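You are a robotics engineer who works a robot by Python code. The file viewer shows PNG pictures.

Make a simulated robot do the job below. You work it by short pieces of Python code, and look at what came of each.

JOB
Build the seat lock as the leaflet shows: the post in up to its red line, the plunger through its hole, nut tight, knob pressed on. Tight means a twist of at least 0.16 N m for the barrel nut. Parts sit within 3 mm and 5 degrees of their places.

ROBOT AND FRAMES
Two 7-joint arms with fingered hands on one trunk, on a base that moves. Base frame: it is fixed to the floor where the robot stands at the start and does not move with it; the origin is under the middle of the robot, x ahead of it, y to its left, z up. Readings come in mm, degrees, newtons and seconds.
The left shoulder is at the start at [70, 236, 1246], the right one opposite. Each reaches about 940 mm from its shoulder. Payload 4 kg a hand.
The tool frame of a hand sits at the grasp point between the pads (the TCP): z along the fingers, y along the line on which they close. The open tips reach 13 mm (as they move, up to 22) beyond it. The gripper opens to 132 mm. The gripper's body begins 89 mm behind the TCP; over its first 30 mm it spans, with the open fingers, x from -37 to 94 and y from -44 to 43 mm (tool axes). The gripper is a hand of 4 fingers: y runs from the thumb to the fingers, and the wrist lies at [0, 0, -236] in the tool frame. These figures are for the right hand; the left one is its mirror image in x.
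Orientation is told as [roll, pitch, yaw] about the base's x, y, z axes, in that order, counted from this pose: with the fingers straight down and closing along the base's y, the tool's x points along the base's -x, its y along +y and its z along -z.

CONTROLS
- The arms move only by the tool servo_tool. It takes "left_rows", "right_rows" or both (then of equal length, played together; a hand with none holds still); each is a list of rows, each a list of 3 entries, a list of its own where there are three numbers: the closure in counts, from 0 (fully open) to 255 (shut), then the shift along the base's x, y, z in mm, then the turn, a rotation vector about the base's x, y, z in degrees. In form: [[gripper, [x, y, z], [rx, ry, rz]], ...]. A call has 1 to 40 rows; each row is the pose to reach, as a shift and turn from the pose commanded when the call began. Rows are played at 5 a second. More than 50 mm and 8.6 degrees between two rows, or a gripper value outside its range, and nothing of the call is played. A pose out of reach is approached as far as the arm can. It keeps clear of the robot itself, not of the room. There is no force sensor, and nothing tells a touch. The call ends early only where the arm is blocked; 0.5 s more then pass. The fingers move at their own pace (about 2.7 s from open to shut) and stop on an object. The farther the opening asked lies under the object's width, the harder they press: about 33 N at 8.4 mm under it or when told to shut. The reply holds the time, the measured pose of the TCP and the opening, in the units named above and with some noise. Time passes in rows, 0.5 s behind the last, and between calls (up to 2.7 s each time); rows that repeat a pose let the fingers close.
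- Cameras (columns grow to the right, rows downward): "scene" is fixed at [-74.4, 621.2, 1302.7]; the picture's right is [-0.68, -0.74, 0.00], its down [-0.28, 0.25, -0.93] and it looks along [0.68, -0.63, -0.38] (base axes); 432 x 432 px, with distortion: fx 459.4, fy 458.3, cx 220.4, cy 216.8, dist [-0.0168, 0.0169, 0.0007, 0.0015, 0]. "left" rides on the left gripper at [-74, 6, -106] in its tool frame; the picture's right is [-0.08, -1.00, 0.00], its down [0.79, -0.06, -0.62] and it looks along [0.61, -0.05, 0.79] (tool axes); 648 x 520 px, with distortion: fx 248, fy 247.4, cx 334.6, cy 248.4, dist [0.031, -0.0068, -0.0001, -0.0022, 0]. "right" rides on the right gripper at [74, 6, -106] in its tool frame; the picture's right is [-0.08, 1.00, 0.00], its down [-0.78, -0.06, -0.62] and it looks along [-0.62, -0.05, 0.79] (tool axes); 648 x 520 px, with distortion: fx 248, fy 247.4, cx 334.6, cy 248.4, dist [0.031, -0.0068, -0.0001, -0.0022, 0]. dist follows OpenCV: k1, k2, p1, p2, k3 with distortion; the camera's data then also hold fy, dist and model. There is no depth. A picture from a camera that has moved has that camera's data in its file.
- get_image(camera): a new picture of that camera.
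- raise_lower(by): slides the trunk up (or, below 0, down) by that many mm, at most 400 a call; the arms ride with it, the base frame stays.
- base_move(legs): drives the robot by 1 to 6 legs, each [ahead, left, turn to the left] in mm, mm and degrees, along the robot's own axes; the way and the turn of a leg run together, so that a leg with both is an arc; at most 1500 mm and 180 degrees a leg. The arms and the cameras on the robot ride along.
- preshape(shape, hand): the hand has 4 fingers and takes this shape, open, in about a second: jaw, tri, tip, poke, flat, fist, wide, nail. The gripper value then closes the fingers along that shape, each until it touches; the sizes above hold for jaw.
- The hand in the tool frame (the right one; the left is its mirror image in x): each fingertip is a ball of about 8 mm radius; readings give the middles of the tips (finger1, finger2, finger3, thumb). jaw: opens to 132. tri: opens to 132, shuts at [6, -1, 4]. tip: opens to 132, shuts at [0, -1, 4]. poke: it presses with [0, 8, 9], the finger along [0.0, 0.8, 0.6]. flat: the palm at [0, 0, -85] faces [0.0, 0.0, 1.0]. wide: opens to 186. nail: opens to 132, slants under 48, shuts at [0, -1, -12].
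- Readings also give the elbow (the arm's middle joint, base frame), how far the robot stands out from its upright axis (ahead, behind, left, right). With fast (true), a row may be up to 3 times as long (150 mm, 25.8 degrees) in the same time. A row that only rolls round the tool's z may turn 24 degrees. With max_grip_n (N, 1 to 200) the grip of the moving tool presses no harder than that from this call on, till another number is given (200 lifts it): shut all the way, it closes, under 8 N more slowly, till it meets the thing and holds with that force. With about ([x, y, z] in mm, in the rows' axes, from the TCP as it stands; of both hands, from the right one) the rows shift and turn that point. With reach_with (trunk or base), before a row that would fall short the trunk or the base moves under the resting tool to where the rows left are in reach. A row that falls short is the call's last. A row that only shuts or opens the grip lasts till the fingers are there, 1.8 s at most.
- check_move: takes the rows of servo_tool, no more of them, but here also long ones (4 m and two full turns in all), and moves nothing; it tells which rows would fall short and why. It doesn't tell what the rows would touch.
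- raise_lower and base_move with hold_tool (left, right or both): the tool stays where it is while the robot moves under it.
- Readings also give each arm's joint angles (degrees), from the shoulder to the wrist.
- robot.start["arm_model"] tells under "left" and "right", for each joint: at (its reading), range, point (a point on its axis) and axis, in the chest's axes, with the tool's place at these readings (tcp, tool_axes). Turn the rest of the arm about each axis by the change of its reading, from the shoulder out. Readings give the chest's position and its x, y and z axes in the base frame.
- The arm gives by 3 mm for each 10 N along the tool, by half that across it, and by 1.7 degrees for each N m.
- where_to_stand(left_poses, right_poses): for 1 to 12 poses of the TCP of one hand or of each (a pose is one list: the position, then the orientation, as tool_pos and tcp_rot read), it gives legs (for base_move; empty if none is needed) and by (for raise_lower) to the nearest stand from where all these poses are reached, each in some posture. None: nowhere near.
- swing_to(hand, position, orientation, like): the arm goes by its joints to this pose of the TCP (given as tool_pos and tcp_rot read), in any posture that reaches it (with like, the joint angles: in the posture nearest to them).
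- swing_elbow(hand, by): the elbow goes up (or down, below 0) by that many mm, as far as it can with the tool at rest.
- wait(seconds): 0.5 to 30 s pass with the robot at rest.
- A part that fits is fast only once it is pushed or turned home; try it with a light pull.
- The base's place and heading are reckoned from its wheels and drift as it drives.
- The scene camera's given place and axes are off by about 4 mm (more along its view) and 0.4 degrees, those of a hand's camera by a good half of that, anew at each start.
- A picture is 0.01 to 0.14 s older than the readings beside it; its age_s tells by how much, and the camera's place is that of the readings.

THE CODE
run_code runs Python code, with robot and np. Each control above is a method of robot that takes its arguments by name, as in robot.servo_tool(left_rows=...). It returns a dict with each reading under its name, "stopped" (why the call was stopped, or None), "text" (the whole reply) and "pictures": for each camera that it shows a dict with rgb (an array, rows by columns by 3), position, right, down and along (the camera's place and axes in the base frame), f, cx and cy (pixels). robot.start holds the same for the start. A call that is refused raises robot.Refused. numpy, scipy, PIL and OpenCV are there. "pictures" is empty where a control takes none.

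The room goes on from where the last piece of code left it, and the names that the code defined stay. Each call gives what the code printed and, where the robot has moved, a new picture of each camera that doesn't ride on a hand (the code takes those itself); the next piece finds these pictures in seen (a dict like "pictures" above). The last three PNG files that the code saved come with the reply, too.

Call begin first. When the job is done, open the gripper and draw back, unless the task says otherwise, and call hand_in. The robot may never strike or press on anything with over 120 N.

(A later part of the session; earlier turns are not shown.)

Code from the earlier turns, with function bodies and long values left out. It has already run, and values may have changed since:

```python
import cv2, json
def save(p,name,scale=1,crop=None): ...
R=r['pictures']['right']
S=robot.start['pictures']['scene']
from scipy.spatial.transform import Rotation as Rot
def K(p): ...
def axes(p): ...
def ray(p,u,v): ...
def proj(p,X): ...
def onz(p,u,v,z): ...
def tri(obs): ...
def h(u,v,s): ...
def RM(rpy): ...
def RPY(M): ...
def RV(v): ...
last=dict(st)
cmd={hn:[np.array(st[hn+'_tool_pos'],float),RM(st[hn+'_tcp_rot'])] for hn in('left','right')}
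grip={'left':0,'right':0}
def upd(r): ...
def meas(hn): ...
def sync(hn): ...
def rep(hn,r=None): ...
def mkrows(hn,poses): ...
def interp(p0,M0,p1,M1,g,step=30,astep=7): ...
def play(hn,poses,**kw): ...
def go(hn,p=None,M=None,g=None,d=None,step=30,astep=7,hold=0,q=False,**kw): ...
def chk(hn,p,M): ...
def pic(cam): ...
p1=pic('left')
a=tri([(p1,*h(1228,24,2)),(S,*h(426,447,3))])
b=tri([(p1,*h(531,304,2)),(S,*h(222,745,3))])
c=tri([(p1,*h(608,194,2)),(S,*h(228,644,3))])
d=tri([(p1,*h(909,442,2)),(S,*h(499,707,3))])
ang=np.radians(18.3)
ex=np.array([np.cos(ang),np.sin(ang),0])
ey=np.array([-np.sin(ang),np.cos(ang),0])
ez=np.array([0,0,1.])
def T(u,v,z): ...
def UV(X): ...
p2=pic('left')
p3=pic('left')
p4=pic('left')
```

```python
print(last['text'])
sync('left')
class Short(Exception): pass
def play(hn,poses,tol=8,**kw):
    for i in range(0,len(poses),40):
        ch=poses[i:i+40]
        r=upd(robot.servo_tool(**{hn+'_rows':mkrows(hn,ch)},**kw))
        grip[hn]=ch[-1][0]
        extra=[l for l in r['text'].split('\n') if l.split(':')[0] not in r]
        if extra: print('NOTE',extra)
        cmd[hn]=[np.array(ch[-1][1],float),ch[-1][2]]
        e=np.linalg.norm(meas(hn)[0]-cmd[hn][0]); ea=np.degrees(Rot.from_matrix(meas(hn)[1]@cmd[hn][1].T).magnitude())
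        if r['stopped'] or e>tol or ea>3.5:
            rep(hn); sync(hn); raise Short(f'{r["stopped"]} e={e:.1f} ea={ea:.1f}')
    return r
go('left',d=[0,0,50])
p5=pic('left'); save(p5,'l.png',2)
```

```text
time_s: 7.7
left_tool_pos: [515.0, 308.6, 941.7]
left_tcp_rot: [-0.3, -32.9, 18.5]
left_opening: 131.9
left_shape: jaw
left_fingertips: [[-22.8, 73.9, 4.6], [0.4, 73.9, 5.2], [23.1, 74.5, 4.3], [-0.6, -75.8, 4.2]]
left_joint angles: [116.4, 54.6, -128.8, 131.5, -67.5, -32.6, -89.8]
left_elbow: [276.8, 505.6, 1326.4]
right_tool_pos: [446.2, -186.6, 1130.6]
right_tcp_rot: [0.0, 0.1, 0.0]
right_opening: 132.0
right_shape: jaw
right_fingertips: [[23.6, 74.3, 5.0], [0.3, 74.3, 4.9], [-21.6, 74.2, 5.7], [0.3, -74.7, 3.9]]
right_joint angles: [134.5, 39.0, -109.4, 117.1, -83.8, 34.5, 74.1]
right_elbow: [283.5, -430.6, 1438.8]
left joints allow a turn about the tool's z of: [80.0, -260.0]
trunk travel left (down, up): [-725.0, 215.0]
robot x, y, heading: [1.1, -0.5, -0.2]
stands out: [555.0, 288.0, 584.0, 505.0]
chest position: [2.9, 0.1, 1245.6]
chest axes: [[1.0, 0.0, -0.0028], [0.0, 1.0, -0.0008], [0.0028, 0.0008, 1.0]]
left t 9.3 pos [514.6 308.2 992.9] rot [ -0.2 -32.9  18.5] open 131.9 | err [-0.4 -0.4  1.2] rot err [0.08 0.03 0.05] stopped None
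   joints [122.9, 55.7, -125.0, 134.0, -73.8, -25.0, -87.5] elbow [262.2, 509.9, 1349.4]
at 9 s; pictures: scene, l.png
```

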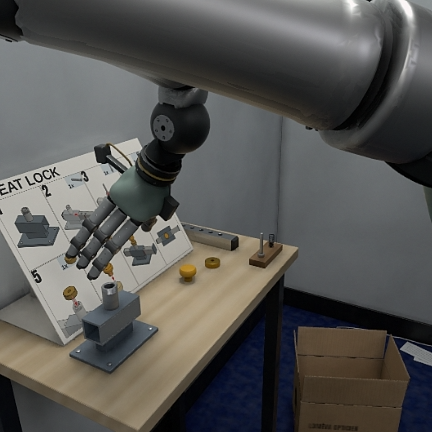

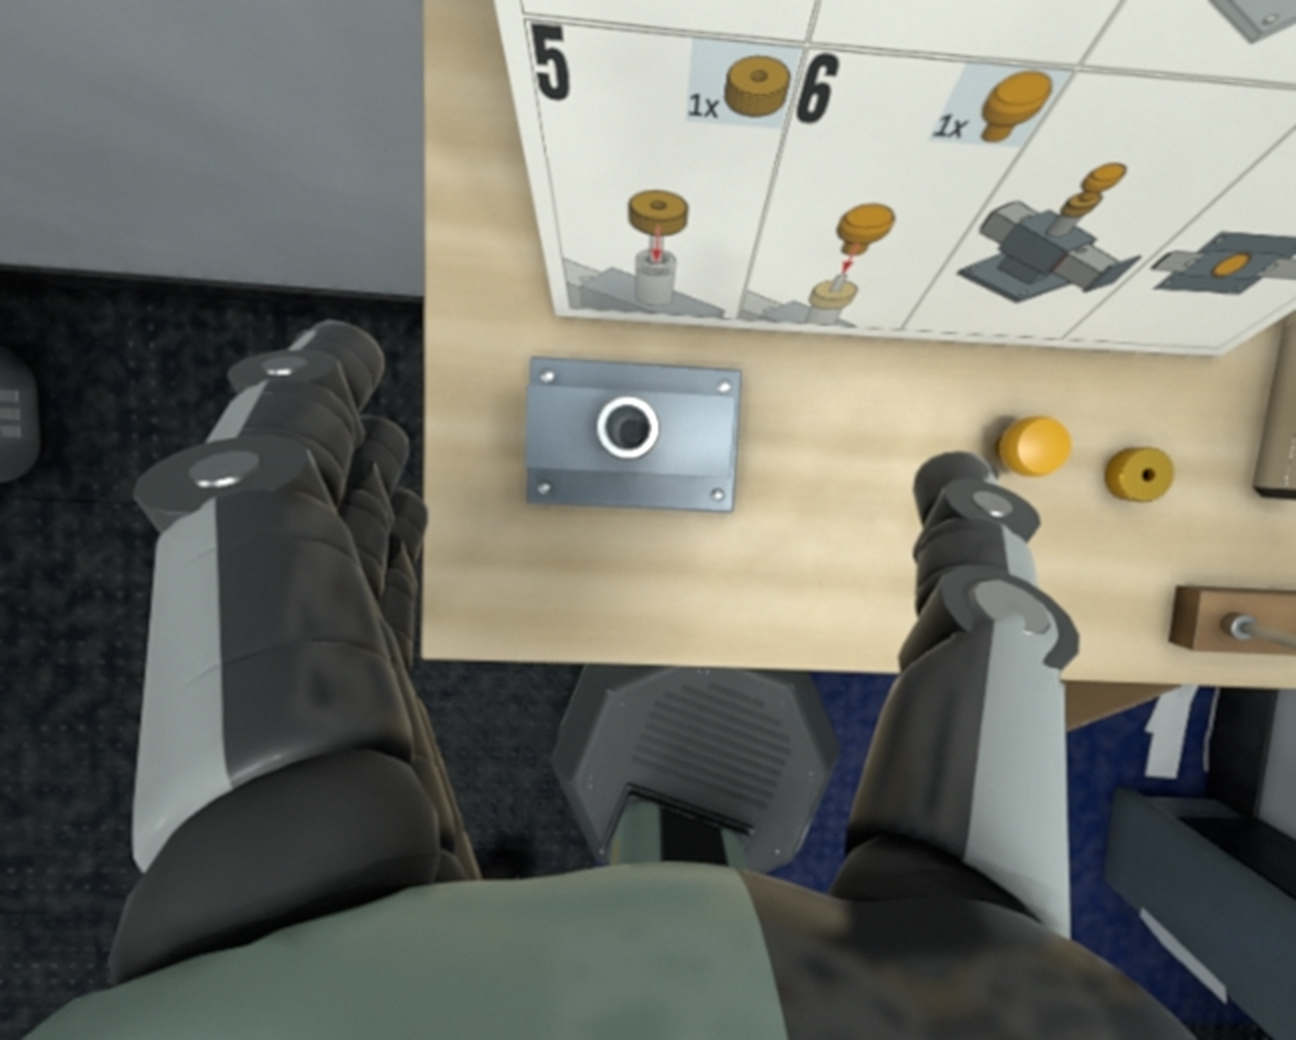

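```python
from scipy.optimize import least_squares
AM=robot.start['arm_model']
def fk(hn,q):
    m=AM[hn]; Mt=np.eye(3); t=np.zeros(3); pts=[]
    for i in range(7):
        a=np.array(m['axis'][i]); a=a/np.linalg.norm(a); p=np.array(m['point'][i])
        Ri=RV(a*(q[i]-m['at'][i])); pts.append(Mt@p+t)
        t=t+Mt@(p-Ri@p); Mt=Mt@Ri
    return Mt@np.array(m['tcp'])+t, Mt@np.array(m['tool_axes']).T, pts
def chest(): return np.array(last['chest position']),np.array(last['chest axes']).T
for hn in('left','right'):
    p,M,_=fk(hn,last[hn+'_joint angles']); c,C=chest(); print(C@p+c,RPY(C@M),last[hn+'_tool_pos'],last[hn+'_tcp_rot'])
def ik(hn,p,M,c,C,q0=None,w=0.02):
    rg=np.array(AM[hn]['range']); mid=rg.mean(1); hw=(rg[:,1]-rg[:,0])/2
    pl=C.T@(np.array(p)-c); Ml=C.T@M
    def f(q):
        a,B,_=fk(hn,q)
        return np.r_[a-pl,Rot.from_matrix(B@Ml.T).as_rotvec()*300,w*100*((q-mid)/hw)**3]
    q0=np.clip(np.array(last[hn+'_joint angles'] if q0 is None else q0,float),rg[:,0]+1,rg[:,1]-1)
    s=least_squares(f,q0,bounds=(rg[:,0],rg[:,1]))
    return s.x,np.linalg.norm(s.fun[:6]),np.min(np.minimum(s.x-rg[:,0],rg[:,1]-s.x)[:6])
# post & others rough
for nm,X in dict(nut=[620.5,11.6,816],knob=[607,97.6,837],plunger=[554,-78,879],spring=[574,-134.5,850],barrel=[523,321.5,921]).items(): print(nm,UV(X))
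for uv in [(802,485),(823,558),(835,606),(791,445)]: print(UV(onz(R,*h(*uv,2),840)))
for uv in [(1081,570),(1044,426)]: print(UV(onz(p1,*h(*uv,2),840)))
for hz in (1245,1350,1450):
  for (bu,bv) in((120,100),(60,60)):
    c=T(bu,bv,hz); C=RV([0,0,18.3]); print(hz,bu,bv)
    for nm,hn,p,rpy in [('post','right',T(740,-280,825),[0,0,18.3]),('ins','right',T(600,40,870),[0,0,-71.7]),('plg','right',T(500,-248,870),[0,0,18.3]),('bar','right',T(600,140,960),[0,0,18.3]),('barL','left',T(600,140,960),[0,0,18.3])]:
        q,e,mg=ik(hn,p,RM(rpy),c,C); print('  ',nm,q.round(0),round(e,1),round(mg))
```

```text
[509.43 306.59 994.82] [ -0.35 -33.12  18.49] [514.6, 308.2, 992.9] [-0.2, -32.9, 18.5]
[ 442.93 -187.46 1132.8 ] [-0.01 -0.02 -0.03] [446.0, -186.5, 1130.6] [0.0, 0.1, 0.0]
nut [ 592.76 -183.82  816.  ]
knob [606.95 -97.93 837.  ]
plunger [ 501.49 -248.01  879.  ]
spring [ 502.74 -307.93  850.  ]
barrel [597.5  141.02 921.  ]
[ 618.61 -283.54  840.  ]
[ 727.8  -286.11  840.  ]
[ 814.94 -290.28  840.  ]
[ 568.75 -281.98  840.  ]
[ 626.36 -272.62  840.  ]
[ 736.3  -275.76  840.  ]
1245 120 100
   post [  91.   38. -117.   62.  -67.   13.   26.] 0.0 17
   ins [  97.   18. -110.  101.  -71.    3.  172.] 0.0 13
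   plg [ 102.   71. -117.  126.  -75.   -6.   53.] 0.0 9
   bar [ 115.    1. -116.   95.  -62.   22.   94.] 0.0 22
   barL [ 116.   13. -119.  105.  -62.   19.  -90.] 0.0 22
1245 60 60
   post [  88.   20. -123.   36.  -67.   26.   22.] 0.0 17
   ins [  97.    8. -112.   83.  -70.    9.  165.] 0.0 14
   plg [ 104.   58. -120.  117.  -70.   -1.   57.] 0.0 14
   bar [ 111.   -9. -119.   74.  -64.   29.   84.] 0.0 14
   barL [ 115.   15. -122.   95.  -63.   22. -102.] 0.0 21
1350 120 100
   post [  74.   32. -106.   44.  -64.    7.   16.] 0.0 20
   ins [  81.   17. -108.   91.  -69.   -9.  163.] 0.0 15
   plg [  73.   68. -103.  115.  -66.  -17.   44.] 0.0 18
   bar [  99.    0. -117.   89.  -63.   10.   89.] 0.0 21
   barL [ 101.   12. -119.   99.  -62.    6.  -94.] 0.0 22
1350 60 60
   post [  76.   11. -147.   22.  -43.   44.   38.] 0.1 0
   ins [  80.    7. -106.   71.  -70.   -4.  154.] 0.0 14
   plg [  80.   56. -109.  106.  -65.  -12.   49.] 0.0 19
   bar [  96.   -9. -117.   67.  -66.   16.   78.] 0.0 14
   barL [ 100.   15. -120.   89.  -63.   10. -106.] 0.0 21
1450 120 100
   post [  65.   16. -141.   20.  -37.   36.   35.] 0.1 6
   ins [ 62.  16. -96.  74. -69. -22. 146.] 0.0 15
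   plg [ 50.  62. -90. 101. -58. -24.  32.] 0.0 26
   bar [  83.   -0. -114.   78.  -65.   -2.   79.] 0.0 19
   barL [  85.   12. -117.   89.  -62.   -4. -103.] 0.0 22
1450 60 60
   post [  64.    9. -147.   13.  -32.   40.   43.] 31.0 0
   ins [ 60.   3. -86.  50. -71. -24. 131.] 0.0 13
   plg [ 59.  51. -97.  92. -59. -19.  37.] 0.0 25
   bar [  79.  -11. -112.   52.  -68.    4.   66.] 0.0 12
   barL [  85.   14. -116.   78.  -62.    1. -114.] 0.0 22
at 9 s; pictures: none, as the robot has not moved
```

```python
r=upd(robot.raise_lower(by=80)); sync('left'); sync('right')
r=upd(robot.base_move(legs=[[0,0,18.5]])); print(r['stopped'],r['robot x, y, heading'])
r=upd(robot.base_move(legs=[[120,100,0]])); print(r['text']); sync('left'); sync('right')
a=pic('left');b=pic('right'); save(a,'l.png',1.5); save(b,'r.png',1.5)
```

```text
None [-1.6, 1.6, 19.0]
time_s: 14.0
left_tool_pos: [465.9, 590.4, 1071.1]
left_tcp_rot: [-0.2, -32.8, 37.4]
left_opening: 131.9
left_shape: jaw
left_fingertips: [[-22.8, 73.9, 4.6], [0.4, 73.9, 5.2], [23.1, 74.5, 4.3], [-0.6, -75.8, 4.2]]
left_joint angles: [122.8, 55.8, -124.8, 133.9, -74.0, -24.9, -87.6]
left_elbow: [164.0, 697.2, 1425.7]
right_tool_pos: [564.1, 100.8, 1210.0]
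right_tcp_rot: [-0.1, 0.3, 19.0]
right_opening: 132.0
right_shape: jaw
right_fingertips: [[23.6, 74.3, 5.0], [0.3, 74.3, 4.9], [-21.6, 74.2, 5.7], [0.3, -74.7, 3.9]]
right_joint angles: [134.5, 38.9, -109.3, 117.0, -83.9, 34.5, 74.1]
right_elbow: [488.6, -182.9, 1519.3]
trunk travel left (down, up): [-804.0, 136.0]
robot x, y, heading: [82.8, 132.0, 18.7]
stands out: [556.0, 288.0, 588.0, 504.0]
chest position: [84.0, 134.8, 1323.9]
chest axes: [[0.9462, 0.3235, -0.0043], [-0.3236, 0.9462, -0.0015], [0.0036, 0.0028, 1.0]]
at 14 s; pictures: scene, l.png, r.png
```

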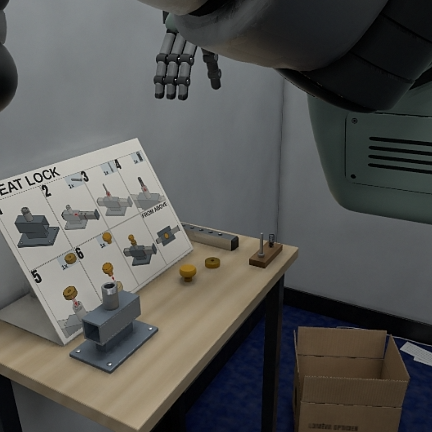

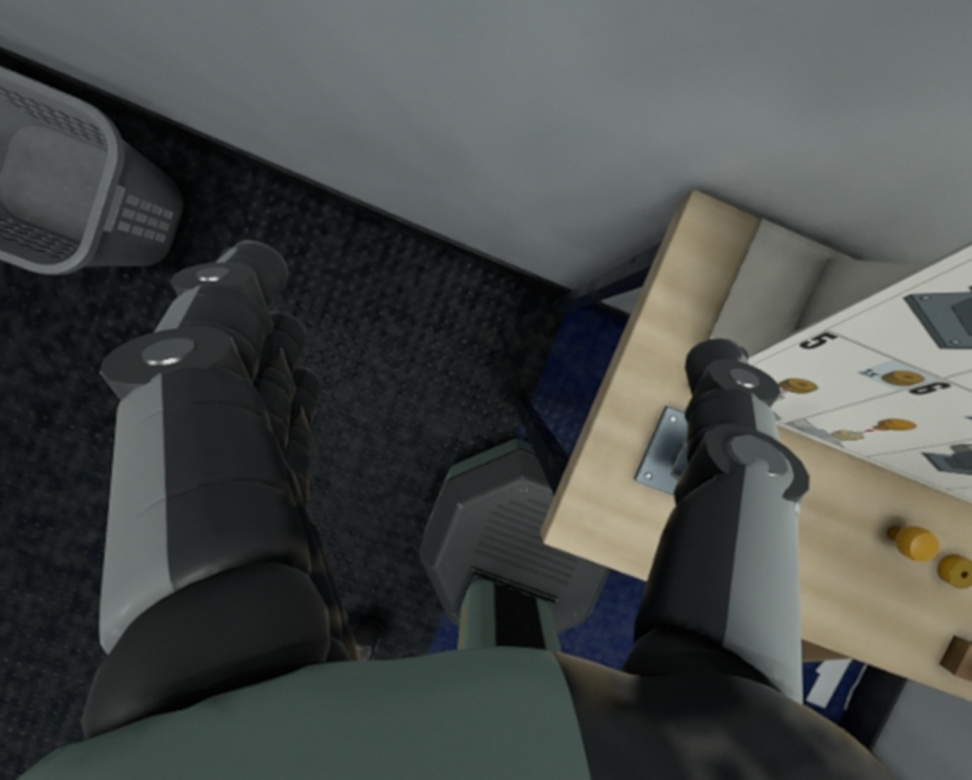

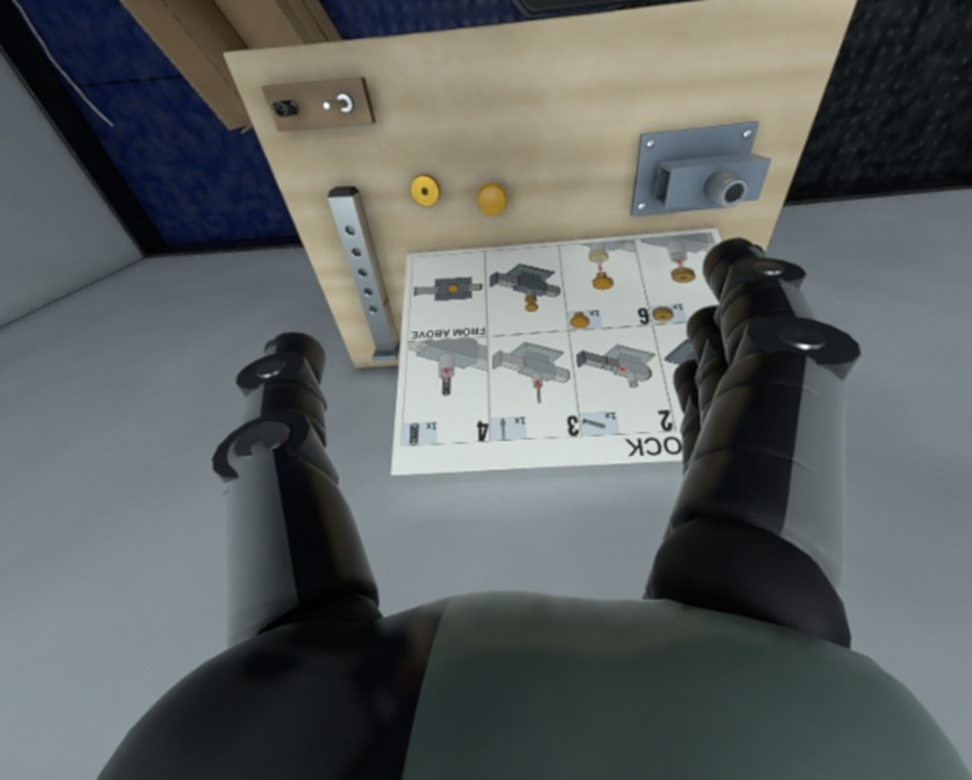

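```python
rs=[]
for i in range(6):
    r=upd(robot.wait(seconds=0.5)); p=pic('right'); print(r['right_tool_pos'],r['right_tcp_rot'],p['position'],p['along'].round(4).tolist(),r['robot x, y, heading'])
print(robot.get_image(camera='right')['text'])
```

```text
[564.1, 98.9, 1210.7] [0.0, 0.1, 18.7] [ 492.5   80.6 1317.2] [0.5973, 0.1513, -0.7876] [82.7, 131.9, 18.7]
[563.6, 98.6, 1210.8] [0.0, 0.1, 18.7] [ 492.1   80.3 1317.3] [0.5975, 0.1513, -0.7875] [82.7, 131.9, 18.7]
[563.5, 98.5, 1209.9] [0.0, 0.1, 18.7] [ 492.8   80.5 1316.7] [0.5974, 0.1512, -0.7876] [82.7, 131.9, 18.7]
[563.5, 98.6, 1209.9] [0.0, 0.1, 18.7] [ 492.7   80.6 1316.7] [0.5973, 0.1512, -0.7876] [82.7, 131.9, 18.7]
[563.5, 98.6, 1210.0] [0.0, 0.1, 18.7] [ 492.7   80.6 1316.7] [0.5974, 0.1512, -0.7876] [82.7, 131.9, 18.7]
[563.5, 98.6, 1210.0] [0.0, 0.1, 18.7] [ 492.7   80.6 1316.7] [0.5974, 0.1512, -0.7876] [82.7, 131.9, 18.7]
taken
at 17 s; pictures: scene
```

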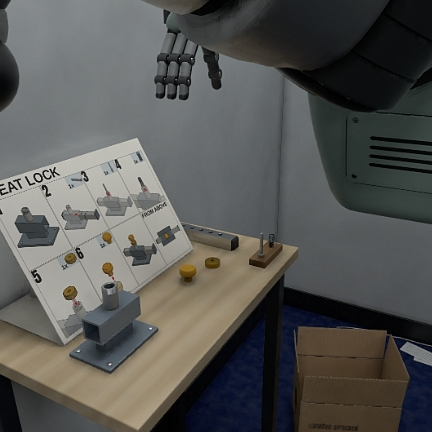

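```python
sync('left'); sync('right')
def shot(cam,w=1.0):
    if w: upd(robot.wait(seconds=w))
    return pic(cam)
V=[]
for p,rpy in [(T(590,110,1020),[0,0,18.3]),(T(560,100,1000),[0,25,18.3]),(T(590,120,1000),[0,0,-40]),(T(580,130,1000),[0,0,60]),(T(590,110,980),[0,0,108.3]),(T(590,20,920),[0,0,108.3])]:
    go('right',p,rpy); V.append(shot('right'))
def mosaic(ps,name,cols=3,scale=1,crop=None):
    ims=[p['rgb'] if isinstance(p,dict) else p for p in ps]
    if crop: ims=[i[crop[1]:crop[3],crop[0]:crop[2]] for i in ims]
    while len(ims)%cols: ims.append(np.zeros_like(ims[0]))
    save(np.vstack([np.hstack(ims[i:i+cols]) for i in range(0,len(ims),cols)]),name,scale)
mosaic(V,'m.png')
```

```text
right t 20.2 pos [ 525.8  291.3 1020.7] rot [ 0.  -0.2 18.4] open 132.0 | err [0.18 1.61 0.7 ] rot err [ 0.06 -0.19  0.1 ] stopped None
   joints [113.9, 6.4, -117.5, 102.4, -61.1, 17.9, 95.5] elbow [533.6, 24.8, 1450.3]
right t 22.3 pos [ 499.3  272.8 1000.8] rot [-0.1 25.2 18.4] open 132.0 | err [-0.98  2.02  0.8 ] rot err [-0.15  0.16  0.14] stopped None
   joints [107.4, 3.0, -122.3, 85.6, -63.7, 44.4, 81.2] elbow [538.1, 48.0, 1412.6]
right t 25.6 pos [ 521.2  299.8 1000. ] rot [  0.   -0.1 -40. ] open 132.0 | err [-1.28  0.61  0.  ] rot err [-0.06 -0.08  0.  ] stopped None
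   joints [104.6, 7.1, -109.8, 99.2, -70.0, 11.3, 150.5] elbow [546.6, 27.8, 1403.6]
right t 30.0 pos [ 508.6  306.4 1000.9] rot [ 0.1  0.1 60.4] open 132.0 | err [-1.25  0.86  0.9 ] rot err [-0.04  0.14  0.4 ] stopped None
   joints [115.0, 1.5, -121.7, 102.2, -55.0, 18.2, 57.8] elbow [517.2, 51.7, 1458.5]
right t 32.7 pos [525.  290.8 980. ] rot [  0.    0.3 108.4] open 132.0 | err [-0.62  1.11  0.  ] rot err [-0.28 -0.09  0.1 ] stopped None
   joints [116.5, 0.5, -129.1, 102.2, -47.6, 18.5, 9.9] elbow [518.2, 56.1, 1463.4]
right t 35.1 pos [552.1 203.7 921.1] rot [  0.    0.3 108.2] open 132.0 | err [-1.78 -0.54  1.1 ] rot err [-0.28 -0.09 -0.1 ] stopped None
   joints [106.4, 15.5, -129.0, 107.1, -53.1, 5.5, -1.4] elbow [560.2, -26.0, 1401.4]
at 36 s; pictures: scene, m.png
```

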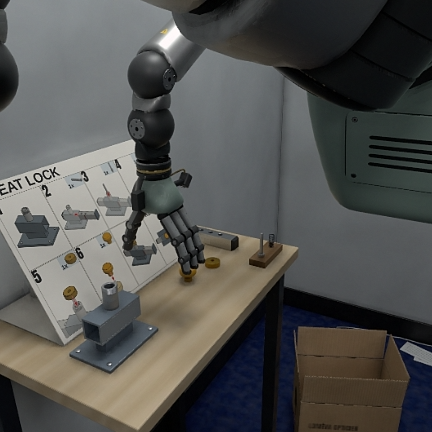

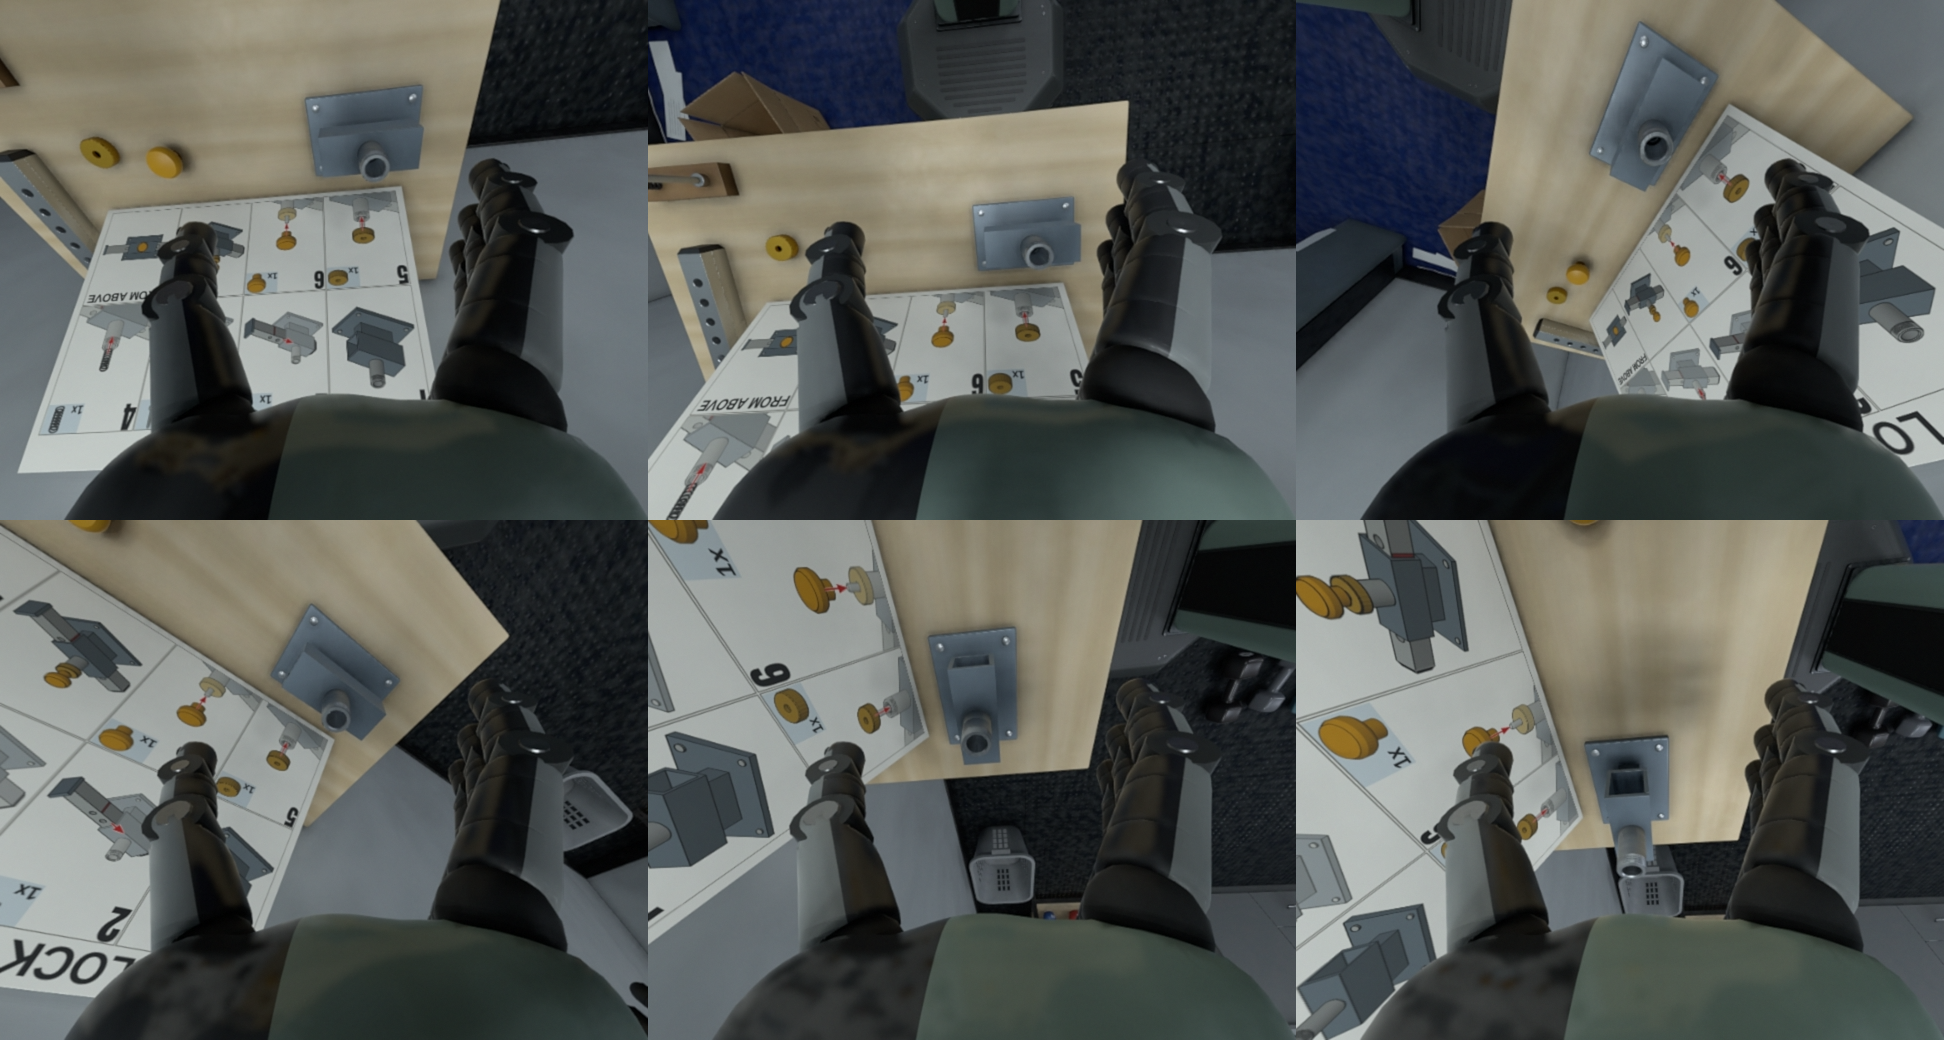

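```python
go('right',T(570,20,980),[0,0,108.3])
for p,rpy in [(T(570,110,990),[0,0,150]),(T(560,110,990),[0,0,198.3]),(T(590,100,980),[0,-30,198.3]),(T(570,-130,940),[0,0,198.3]),(T(600,-285,960),[0,0,198.3]),(T(660,-295,940),[0,0,198.3])]:
    if rpy[1]!=0: M=RV(ey*-25)@RM([0,0,rpy[2]])
    else: M=RM(rpy)
    go('right',p,M); V.append(shot('right'))
mosaic(V[6:],'m.png')
```

```text
right t 37.1 pos [533.5 197.7 980.5] rot [ -0.1   0.3 108.2] open 132.0 | err [-1.39 -0.26  0.5 ] rot err [-0.25 -0.19 -0.1 ] stopped None
   joints [113.0, 18.3, -124.4, 114.8, -57.4, 9.1, 3.1] elbow [554.7, -48.4, 1441.6]
right t 38.9 pos [506.6 283.4 991.1] rot [  0.1   0.2 150.3] open 132.0 | err [-0.03 -0.01  1.1 ] rot err [-0.19 -0.12  0.3 ] stopped None
   joints [115.3, 3.8, -123.3, 106.5, -53.4, 15.6, -31.1] elbow [526.3, 36.9, 1458.6]
right t 41.7 pos [496.  280.2 991.5] rot [   0.1   -0.1 -161.3] open 132.0 | err [-1.14 -0.07  1.5 ] rot err [-0.13  0.06  0.4 ] stopped None
   joints [120.0, 0.6, -128.6, 109.0, -45.5, 17.2, -75.0] elbow [510.7, 51.3, 1483.0]
right t 43.9 pos [527.3 281.1 981.4] rot [   0.2   24.7 -161.5] open 132.0 | err [-1.46  0.9   1.4 ] rot err [-0.27  0.23  0.12] stopped None
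   joints [120.6, -5.1, -130.5, 119.6, -50.9, -13.6, -61.9] elbow [494.4, 83.1, 1482.5]
right t 47.0 pos [581.5  54.8 944. ] rot [   0.     0.2 -161.4] open 132.0 | err [-0.49 -0.75  4.  ] rot err [ 0.06 -0.19  0.3 ] stopped None
   joints [106.3, 44.5, -124.7, 118.0, -64.2, -0.6, -109.8] elbow [538.8, -197.6, 1382.5]
right t 50.1 pos [657.6 -81.  962.1] rot [   0.1    0.3 -161.4] open 132.0 | err [-1.54  1.19  2.1 ] rot err [ 0.   -0.32  0.3 ] stopped None
   joints [112.3, 62.0, -128.8, 107.2, -68.8, 4.0, -137.2] elbow [485.9, -289.0, 1375.5]
right t 52.2 pos [717.8 -72.6 940.6] rot [   0.     0.1 -161.4] open 132.0 | err [-1.45  0.25  0.6 ] rot err [ 0.03 -0.09  0.3 ] stopped None
   joints [104.7, 53.8, -125.8, 90.7, -65.9, 8.2, -143.7] elbow [518.9, -249.6, 1364.4]
at 53 s; pictures: scene, m.png
```

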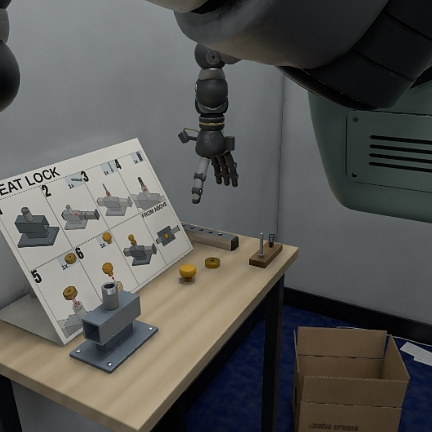

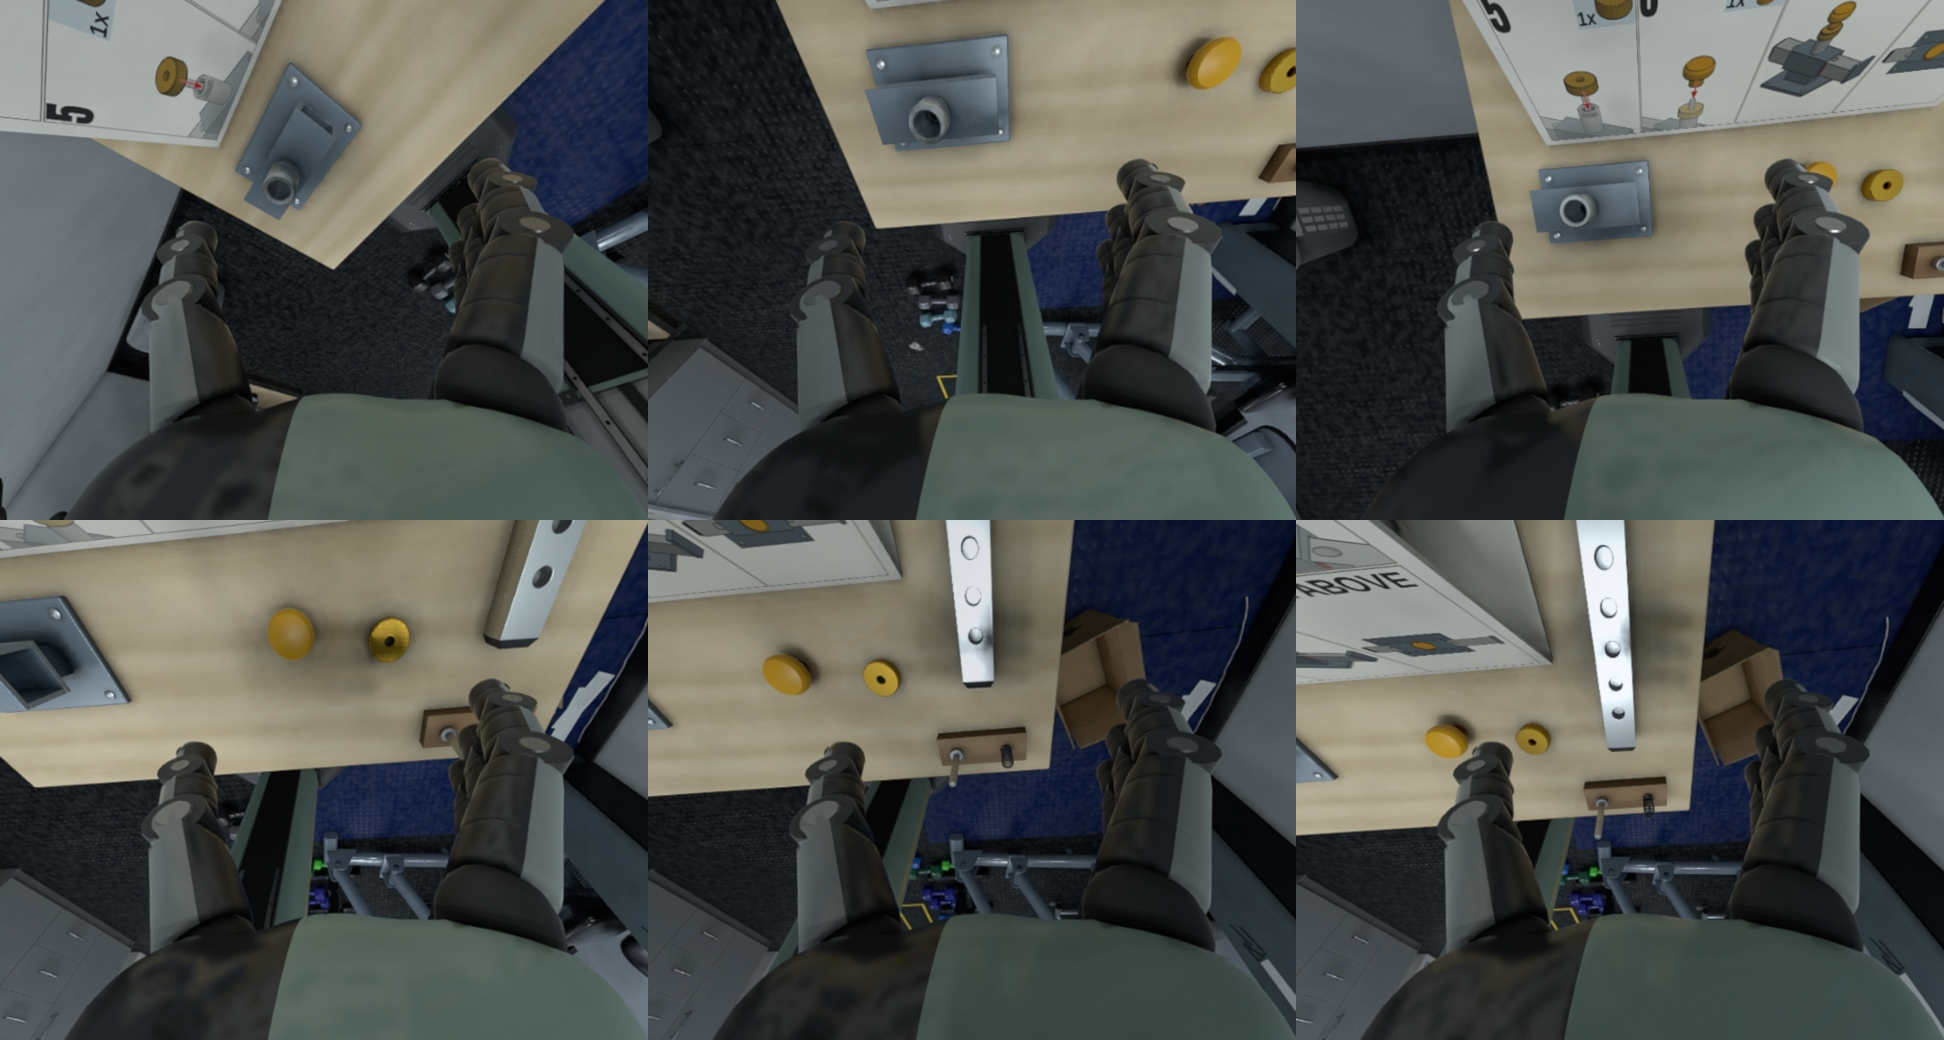

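```python
go('right',T(640,-320,960),RV(ey*-35)@RM([0,0,198.3])); V.append(shot('right'))
go('right',T(600,-300,1000),RV(ey*-30)@RM([0,0,198.3])); V.append(shot('right'))
W=[]
for p,M in [(T(570,200,1020),RV(ey*-30)@RM([0,0,18.3])),(T(560,140,990),RM([0,0,18.3])),(T(570,150,990),RM([0,0,60])),(T(580,170,990),RM([0,0,108.3])),(T(590,260,930),RM([0,0,108.3]))]:
    go('left',p,M); W.append(shot('left'))
mosaic(V[-2:]+W,'m.png')
```

```text
right t 54.6 pos [ 707.7 -103.5  962.1] rot [   0.2   35.1 -161.2] open 132.0 | err [-0.41 -0.64  2.1 ] rot err [-0.12 -0.15  0.39] stopped None
   joints [102.3, 86.9, -124.2, 120.5, -37.5, -26.6, -159.0] elbow [383.2, -381.5, 1318.3]
right t 56.4 pos [ 661.9  -96.5 1002.2] rot [   0.3   30.1 -161.4] open 132.0 | err [-1.95 -0.07  2.2 ] rot err [-0.21 -0.18  0.15] stopped None
   joints [107.1, 89.6, -117.8, 129.0, -56.3, -24.7, -147.9] elbow [367.2, -386.9, 1322.3]
left t 60.1 pos [ 479.4  370.4 1019.6] rot [  0.3 -30.   18.3] open 132.0 | err [ 1.03  1.54 -0.4 ] rot err [0.25 0.08 0.15] stopped None
   joints [113.8, 18.0, -120.6, 136.2, -70.6, -27.5, -65.4] elbow [344.6, 555.7, 1448.2]
left t 63.2 pos [488.1 308.6 990.1] rot [ 0.1 -0.4 18.5] open 132.0 | err [ 0.38 -0.16  0.1 ] rot err [ 0.22 -0.35  0.2 ] stopped None
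   joints [108.0, 14.9, -115.0, 111.9, -64.9, 8.4, -85.2] elbow [362.0, 542.6, 1418.1]
left t 65.8 pos [494.1 322.1 988.1] rot [ 0.3  0.  60.2] open 132.0 | err [ 0.03  0.71 -1.9 ] rot err [0.15 0.26 0.2 ] stopped None
   joints [105.1, 17.2, -112.0, 109.8, -69.0, 7.8, -47.5] elbow [360.2, 554.1, 1398.1]
left t 68.6 pos [497.4 345.4 989.2] rot [  0.2  -0.2 108.3] open 132.0 | err [ 0.11  1.88 -0.8 ] rot err [0.13 0.25 0.  ] stopped None
   joints [103.2, 20.6, -110.6, 109.2, -71.3, 6.5, -3.1] elbow [349.3, 571.7, 1390.9]
left t 71.0 pos [478.1 433.7 930.2] rot [  0.2  -0.3 108.1] open 132.0 | err [-0.42  1.59  0.2 ] rot err [ 0.22  0.28 -0.2 ] stopped None
   joints [100.1, 32.2, -118.4, 109.9, -65.8, 0.4, -15.1] elbow [310.7, 629.7, 1362.0]
at 72 s; pictures: scene, m.png
```

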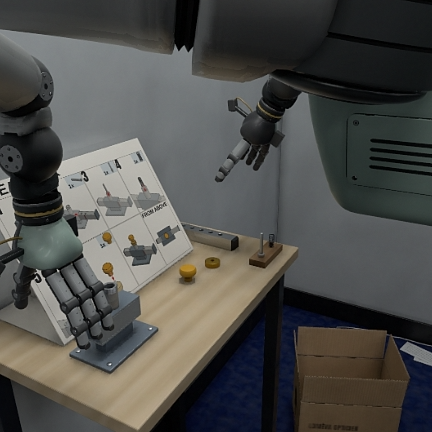

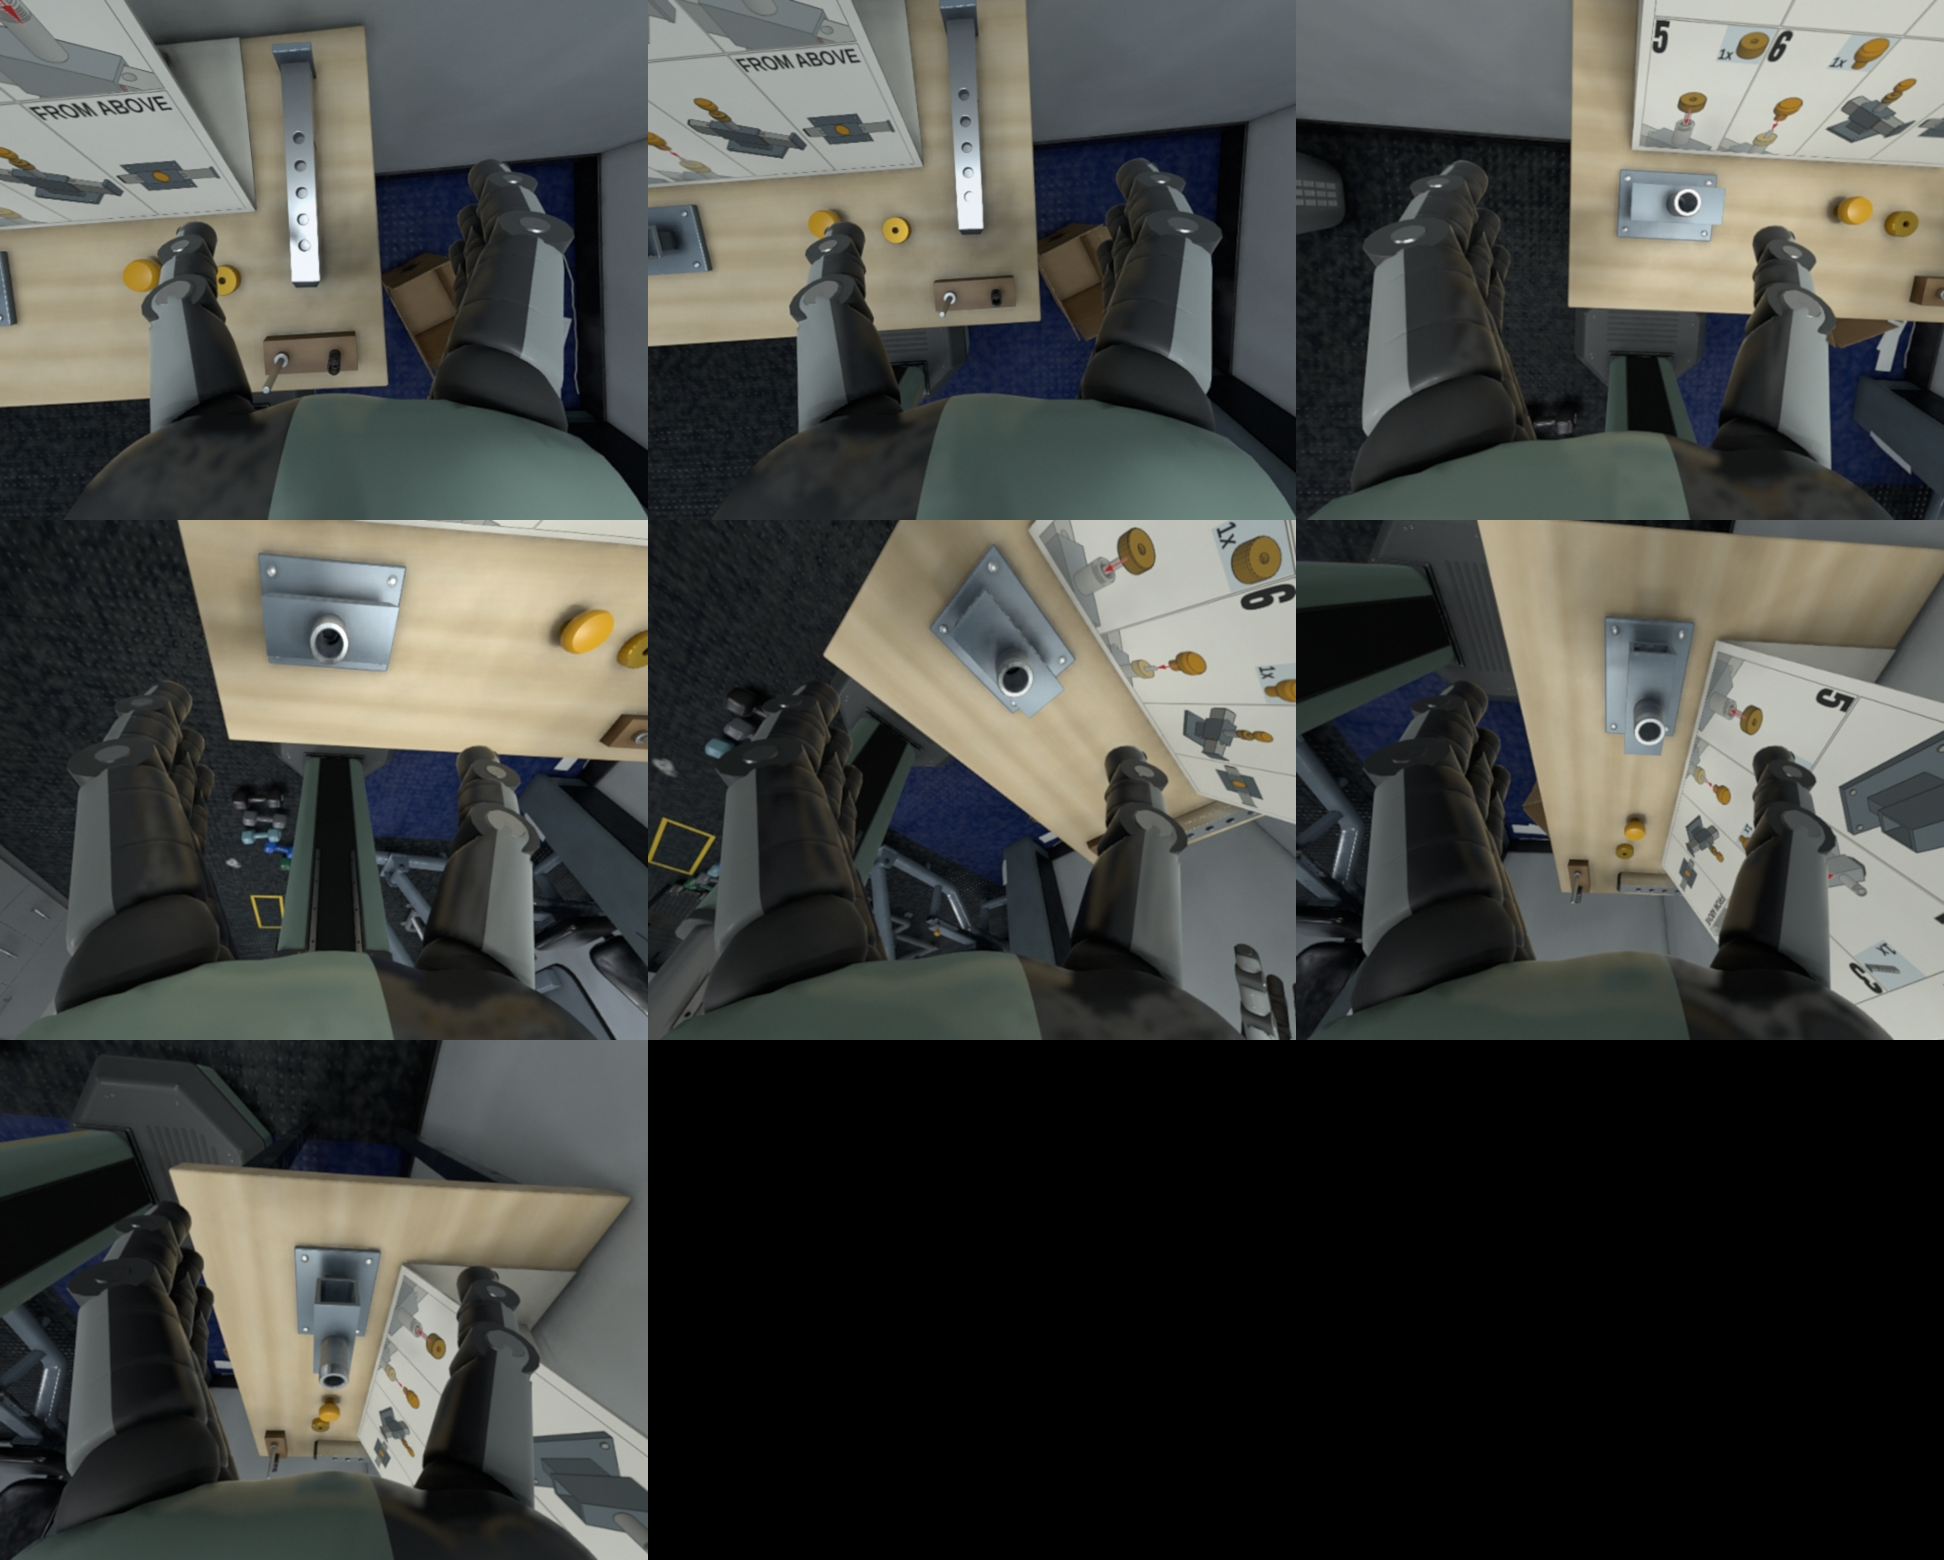

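```python
OBS={
('V',0):dict(sA=(315,107),sB=(412,97),sC=(321,169),bar=(375,168),nut=(97,154),BL=(402,187),BR=(107,210)),
('V',1):dict(sA=(333,213),sB=(418,207),sC=(334,264),bar=(391,258),nut=(131,248),NL=(481,101),BL=(415,283)),
('V',2):dict(sB=(347,41),sD=(409,79),sA=(305,150),bar=(360,149),nut=(260,296),BL=(434,104)),
('V',3):dict(sA=(313,99),sB=(389,161),sC=(279,155),bar=(336,198),NL=(509,116),BL=(335,218)),
('V',4):dict(sC=(291,123),sA=(359,120),sB=(360,213),sD=(310,220),bar=(328,223),BL=(281,216),NL=(441,248)),
('V',5):dict(sC=(298,231),sA=(364,228),sB=(367,295),bar=(336,351),NL=(442,320)),
('V',6):dict(sC=(294,80),sA=(348,128),sD=(247,171),sB=(296,202),bar=(281,191),NL=(334,269),BL=(221,146)),
('V',7):dict(sD=(233,64),sC=(348,51),sA=(353,132),bar=(281,123),NL=(227,228),nut=(643,71)),
('V',8):dict(sD=(255,178),sC=(343,171),sA=(347,229),sB=(261,235),bar=(281,210),nut=(591,186),BL=(250,145)),
('V',9):dict(sC=(56,92),sA=(110,174),nut=(390,121),h1=(542,56),NL=(34,267)),
('V',10):dict(nut=(233,160),h1=(328,115),h2=(325,76),h3=(322,28),BR=(254,59),NR=(401,248)),
('V',11):dict(nut=(236,222),h1=(323,192),h2=(320,164),h3=(316,129),h4=(312,88),h5=(308,37),BR=(257,143),NR=(393,290)),
('V',12):dict(h1=(304,245),h2=(303,219),h3=(301,192),h4=(300,165),h5=(299,137),nut=(222,281),BR=(255,209),NR=(387,385)),
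('V',13):dict(h1=(321,197),h2=(320,173),h3=(319,148),h4=(317,122),h5=(316,95),nut=(247,230),BR=(274,166),NR=(391,321)),
('W',0):dict(sD=(331,182),sC=(411,185),sB=(330,230),sA=(408,233),bar=(391,202),nut=(610,224),BL=(337,149),NL=(273,306)),
('W',1):dict(sD=(271,51),sC=(392,60),bar=(329,123),NL=(229,218)),
('W',2):dict(sD=(344,47),sB=(296,108),sC=(416,140),bar=(367,159),NL=(176,135)),
('W',3):dict(sB=(321,110),sD=(386,114),sA=(317,206),bar=(353,211),BL=(420,121)),
('W',4):dict(sB=(304,218),sD=(371,221),sA=(304,289),sC=(360,292),bar=(334,340),NL=(170,130)),
}
CAL={'left':np.zeros(6),'right':np.zeros(6)}
def corr(p,c=None):
    if 'raw' in p: p=p['raw']
    if c is None: c=CAL[p['cam']]
    A=axes(p); q=dict(p); q['raw']=p
    q['position']=np.array(p['position'])+A.T@c[:3]
    B=RV(c[3:])@A; q['right'],q['down'],q['along']=B
    return q
def view(k): return (V if k[0]=='V' else W)[k[1]]
names=sorted({n for o in OBS.values() for n in o})
X0=np.array([tri([(view(k),*o[n]) for k,o in OBS.items() if n in o])[0] for n in names])
def res(x):
    c={'right':x[:6],'left':x[6:12]}; X=x[12:].reshape(-1,3); out=[]
    for k,o in OBS.items():
        p=view(k); q=corr(p,c[p['cam']]); idx=[names.index(n) for n in o]
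        out.append((proj(q,X[idx])-(np.array(list(o.values()))-0.3)).ravel())
    return np.r_[np.concatenate(out),x[:12]/np.array([3,3,3,.3,.3,.3]*2)*0.6]
x0=np.r_[np.zeros(12),X0.ravel()]; print(np.std(res(x0)))
s=least_squares(res,x0,loss='soft_l1'); print(np.std(s.fun),s.x[:6],s.x[6:12])
CAL['right']=s.x[:6]; CAL['left']=s.x[6:12]
PT=dict(zip(names,s.x[12:].reshape(-1,3)))
for n in names: print(n,UV(PT[n]))
for k,o in OBS.items():
    q=corr(view(k)); e=proj(q,[PT[n] for n in o])-np.array(list(o.values()))+.3; print(k,e.mean(0),np.abs(e).max().round(1))
```

```text
1.3656311287616516
1.1723670384325864 [-0.19  1.1  -2.1   0.01  0.01 -0.13] [-0.6   0.13  2.88 -0.22 -0.01 -0.2 ]
BL [666.71 197.08 806.41]
BR [ 672.26 -223.42  809.4 ]
NL [447.14 272.74 799.91]
NR [ 456.93 -363.75  801.84]
bar [597.15 145.68 914.73]
h1 [ 629.74 -280.56  829.33]
h2 [ 657.59 -281.24  831.94]
h3 [ 685.45 -281.6   832.44]
h4 [ 712.56 -282.05  831.86]
h5 [ 740.37 -283.21  832.38]
nut [ 593.3  -179.86  812.05]
sA [562.98  91.78 808.31]
sB [562.06 199.48 808.07]
sC [632.14  91.67 807.57]
sD [629.41 201.39 811.51]
('V', 0) [1.32 0.31] 2.5
('V', 1) [ 0.1  -0.16] 2.6
('V', 2) [-0.19  0.73] 1.8
('V', 3) [-0.38  0.35] 1.6
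('V', 4) [0.7  0.56] 3.3
('V', 5) [-0.41  0.22] 1.9
('V', 6) [-1.23 -1.05] 3.6
('V', 7) [ 0.67 -0.52] 2.6
('V', 8) [-0.64 -0.66] 4.8
('V', 9) [-0.4   0.05] 0.9
('V', 10) [0.28 0.67] 1.4
('V', 11) [-0.1  -0.28] 0.9
('V', 12) [0.1  0.75] 1.8
('V', 13) [-0.17 -0.77] 1.5
('W', 0) [1.37 0.34] 3.5
('W', 1) [3.34 0.36] 4.7
('W', 2) [-1.57  0.64] 2.1
('W', 3) [-0.61 -0.46] 2.4
('W', 4) [-0.95 -1.06] 2.5
at 72 s; pictures: none, as the robot has not moved
```

```python
def crop(p,c,half=70,s=4,pts=None,lines=None,grid=False,gamma=1):
    cx,cy=int(round(c[0])),int(round(c[1])); hx,hy=(half,half) if np.isscalar(half) else half
    im=cv2.copyMakeBorder(p['rgb'],400,400,400,400,cv2.BORDER_CONSTANT)[cy-hy+400:cy+hy+400,cx-hx+400:cx+hx+400]
    im=cv2.resize(im,None,fx=s,fy=s,interpolation=cv2.INTER_CUBIC)
    if gamma!=1: im=(255*(im/255.)**gamma).astype(np.uint8)
    f=lambda uv:((np.array(uv)-[cx-hx,cy-hy]+.5)*s-.5)
    if lines is not None:
        for l in lines:
            cv2.polylines(im,[np.round(f(proj(p,l))*16).astype(np.int32)],False,(0,255,0),1,cv2.LINE_AA,4)
    if pts is not None:
        for q in f(proj(p,pts)): cv2.circle(im,tuple(np.round(q*16).astype(int).tolist()),24,(255,0,0),-1,cv2.LINE_AA,4)
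    if grid:
        g=10
        for x in range((cx-hx)//g*g+g,cx+hx,g):
            X=int(f([x,0])[0]); cv2.line(im,(X,0),(X,6),(255,0,255),1)
            if x%20==0 or s>=5: cv2.putText(im,str(x),(X-12,18),0,.38,(255,0,255),1,cv2.LINE_AA)
        for y in range((cy-hy)//g*g+g,cy+hy,g):
            Y=int(f([0,y])[1]); cv2.line(im,(0,Y),(6,Y),(255,0,255),1)
            if y%20==0 or s>=5: cv2.putText(im,str(y),(8,Y+4),0,.38,(255,0,255),1,cv2.LINE_AA)
    return im
ims=[]
P=[PT[n] for n in('sA','sB','sC','sD','bar')]
for k in [('V',0),('V',4),('V',5),('V',6),('V',7),('V',8),('W',1),('W',4)]:
    q=corr(view(k)); ims.append(crop(q,proj(q,T(597,146,850))[0],80,3,P))
mosaic(ims,'m.png',4)
```

```text
at 72 s; pictures: m.png
```

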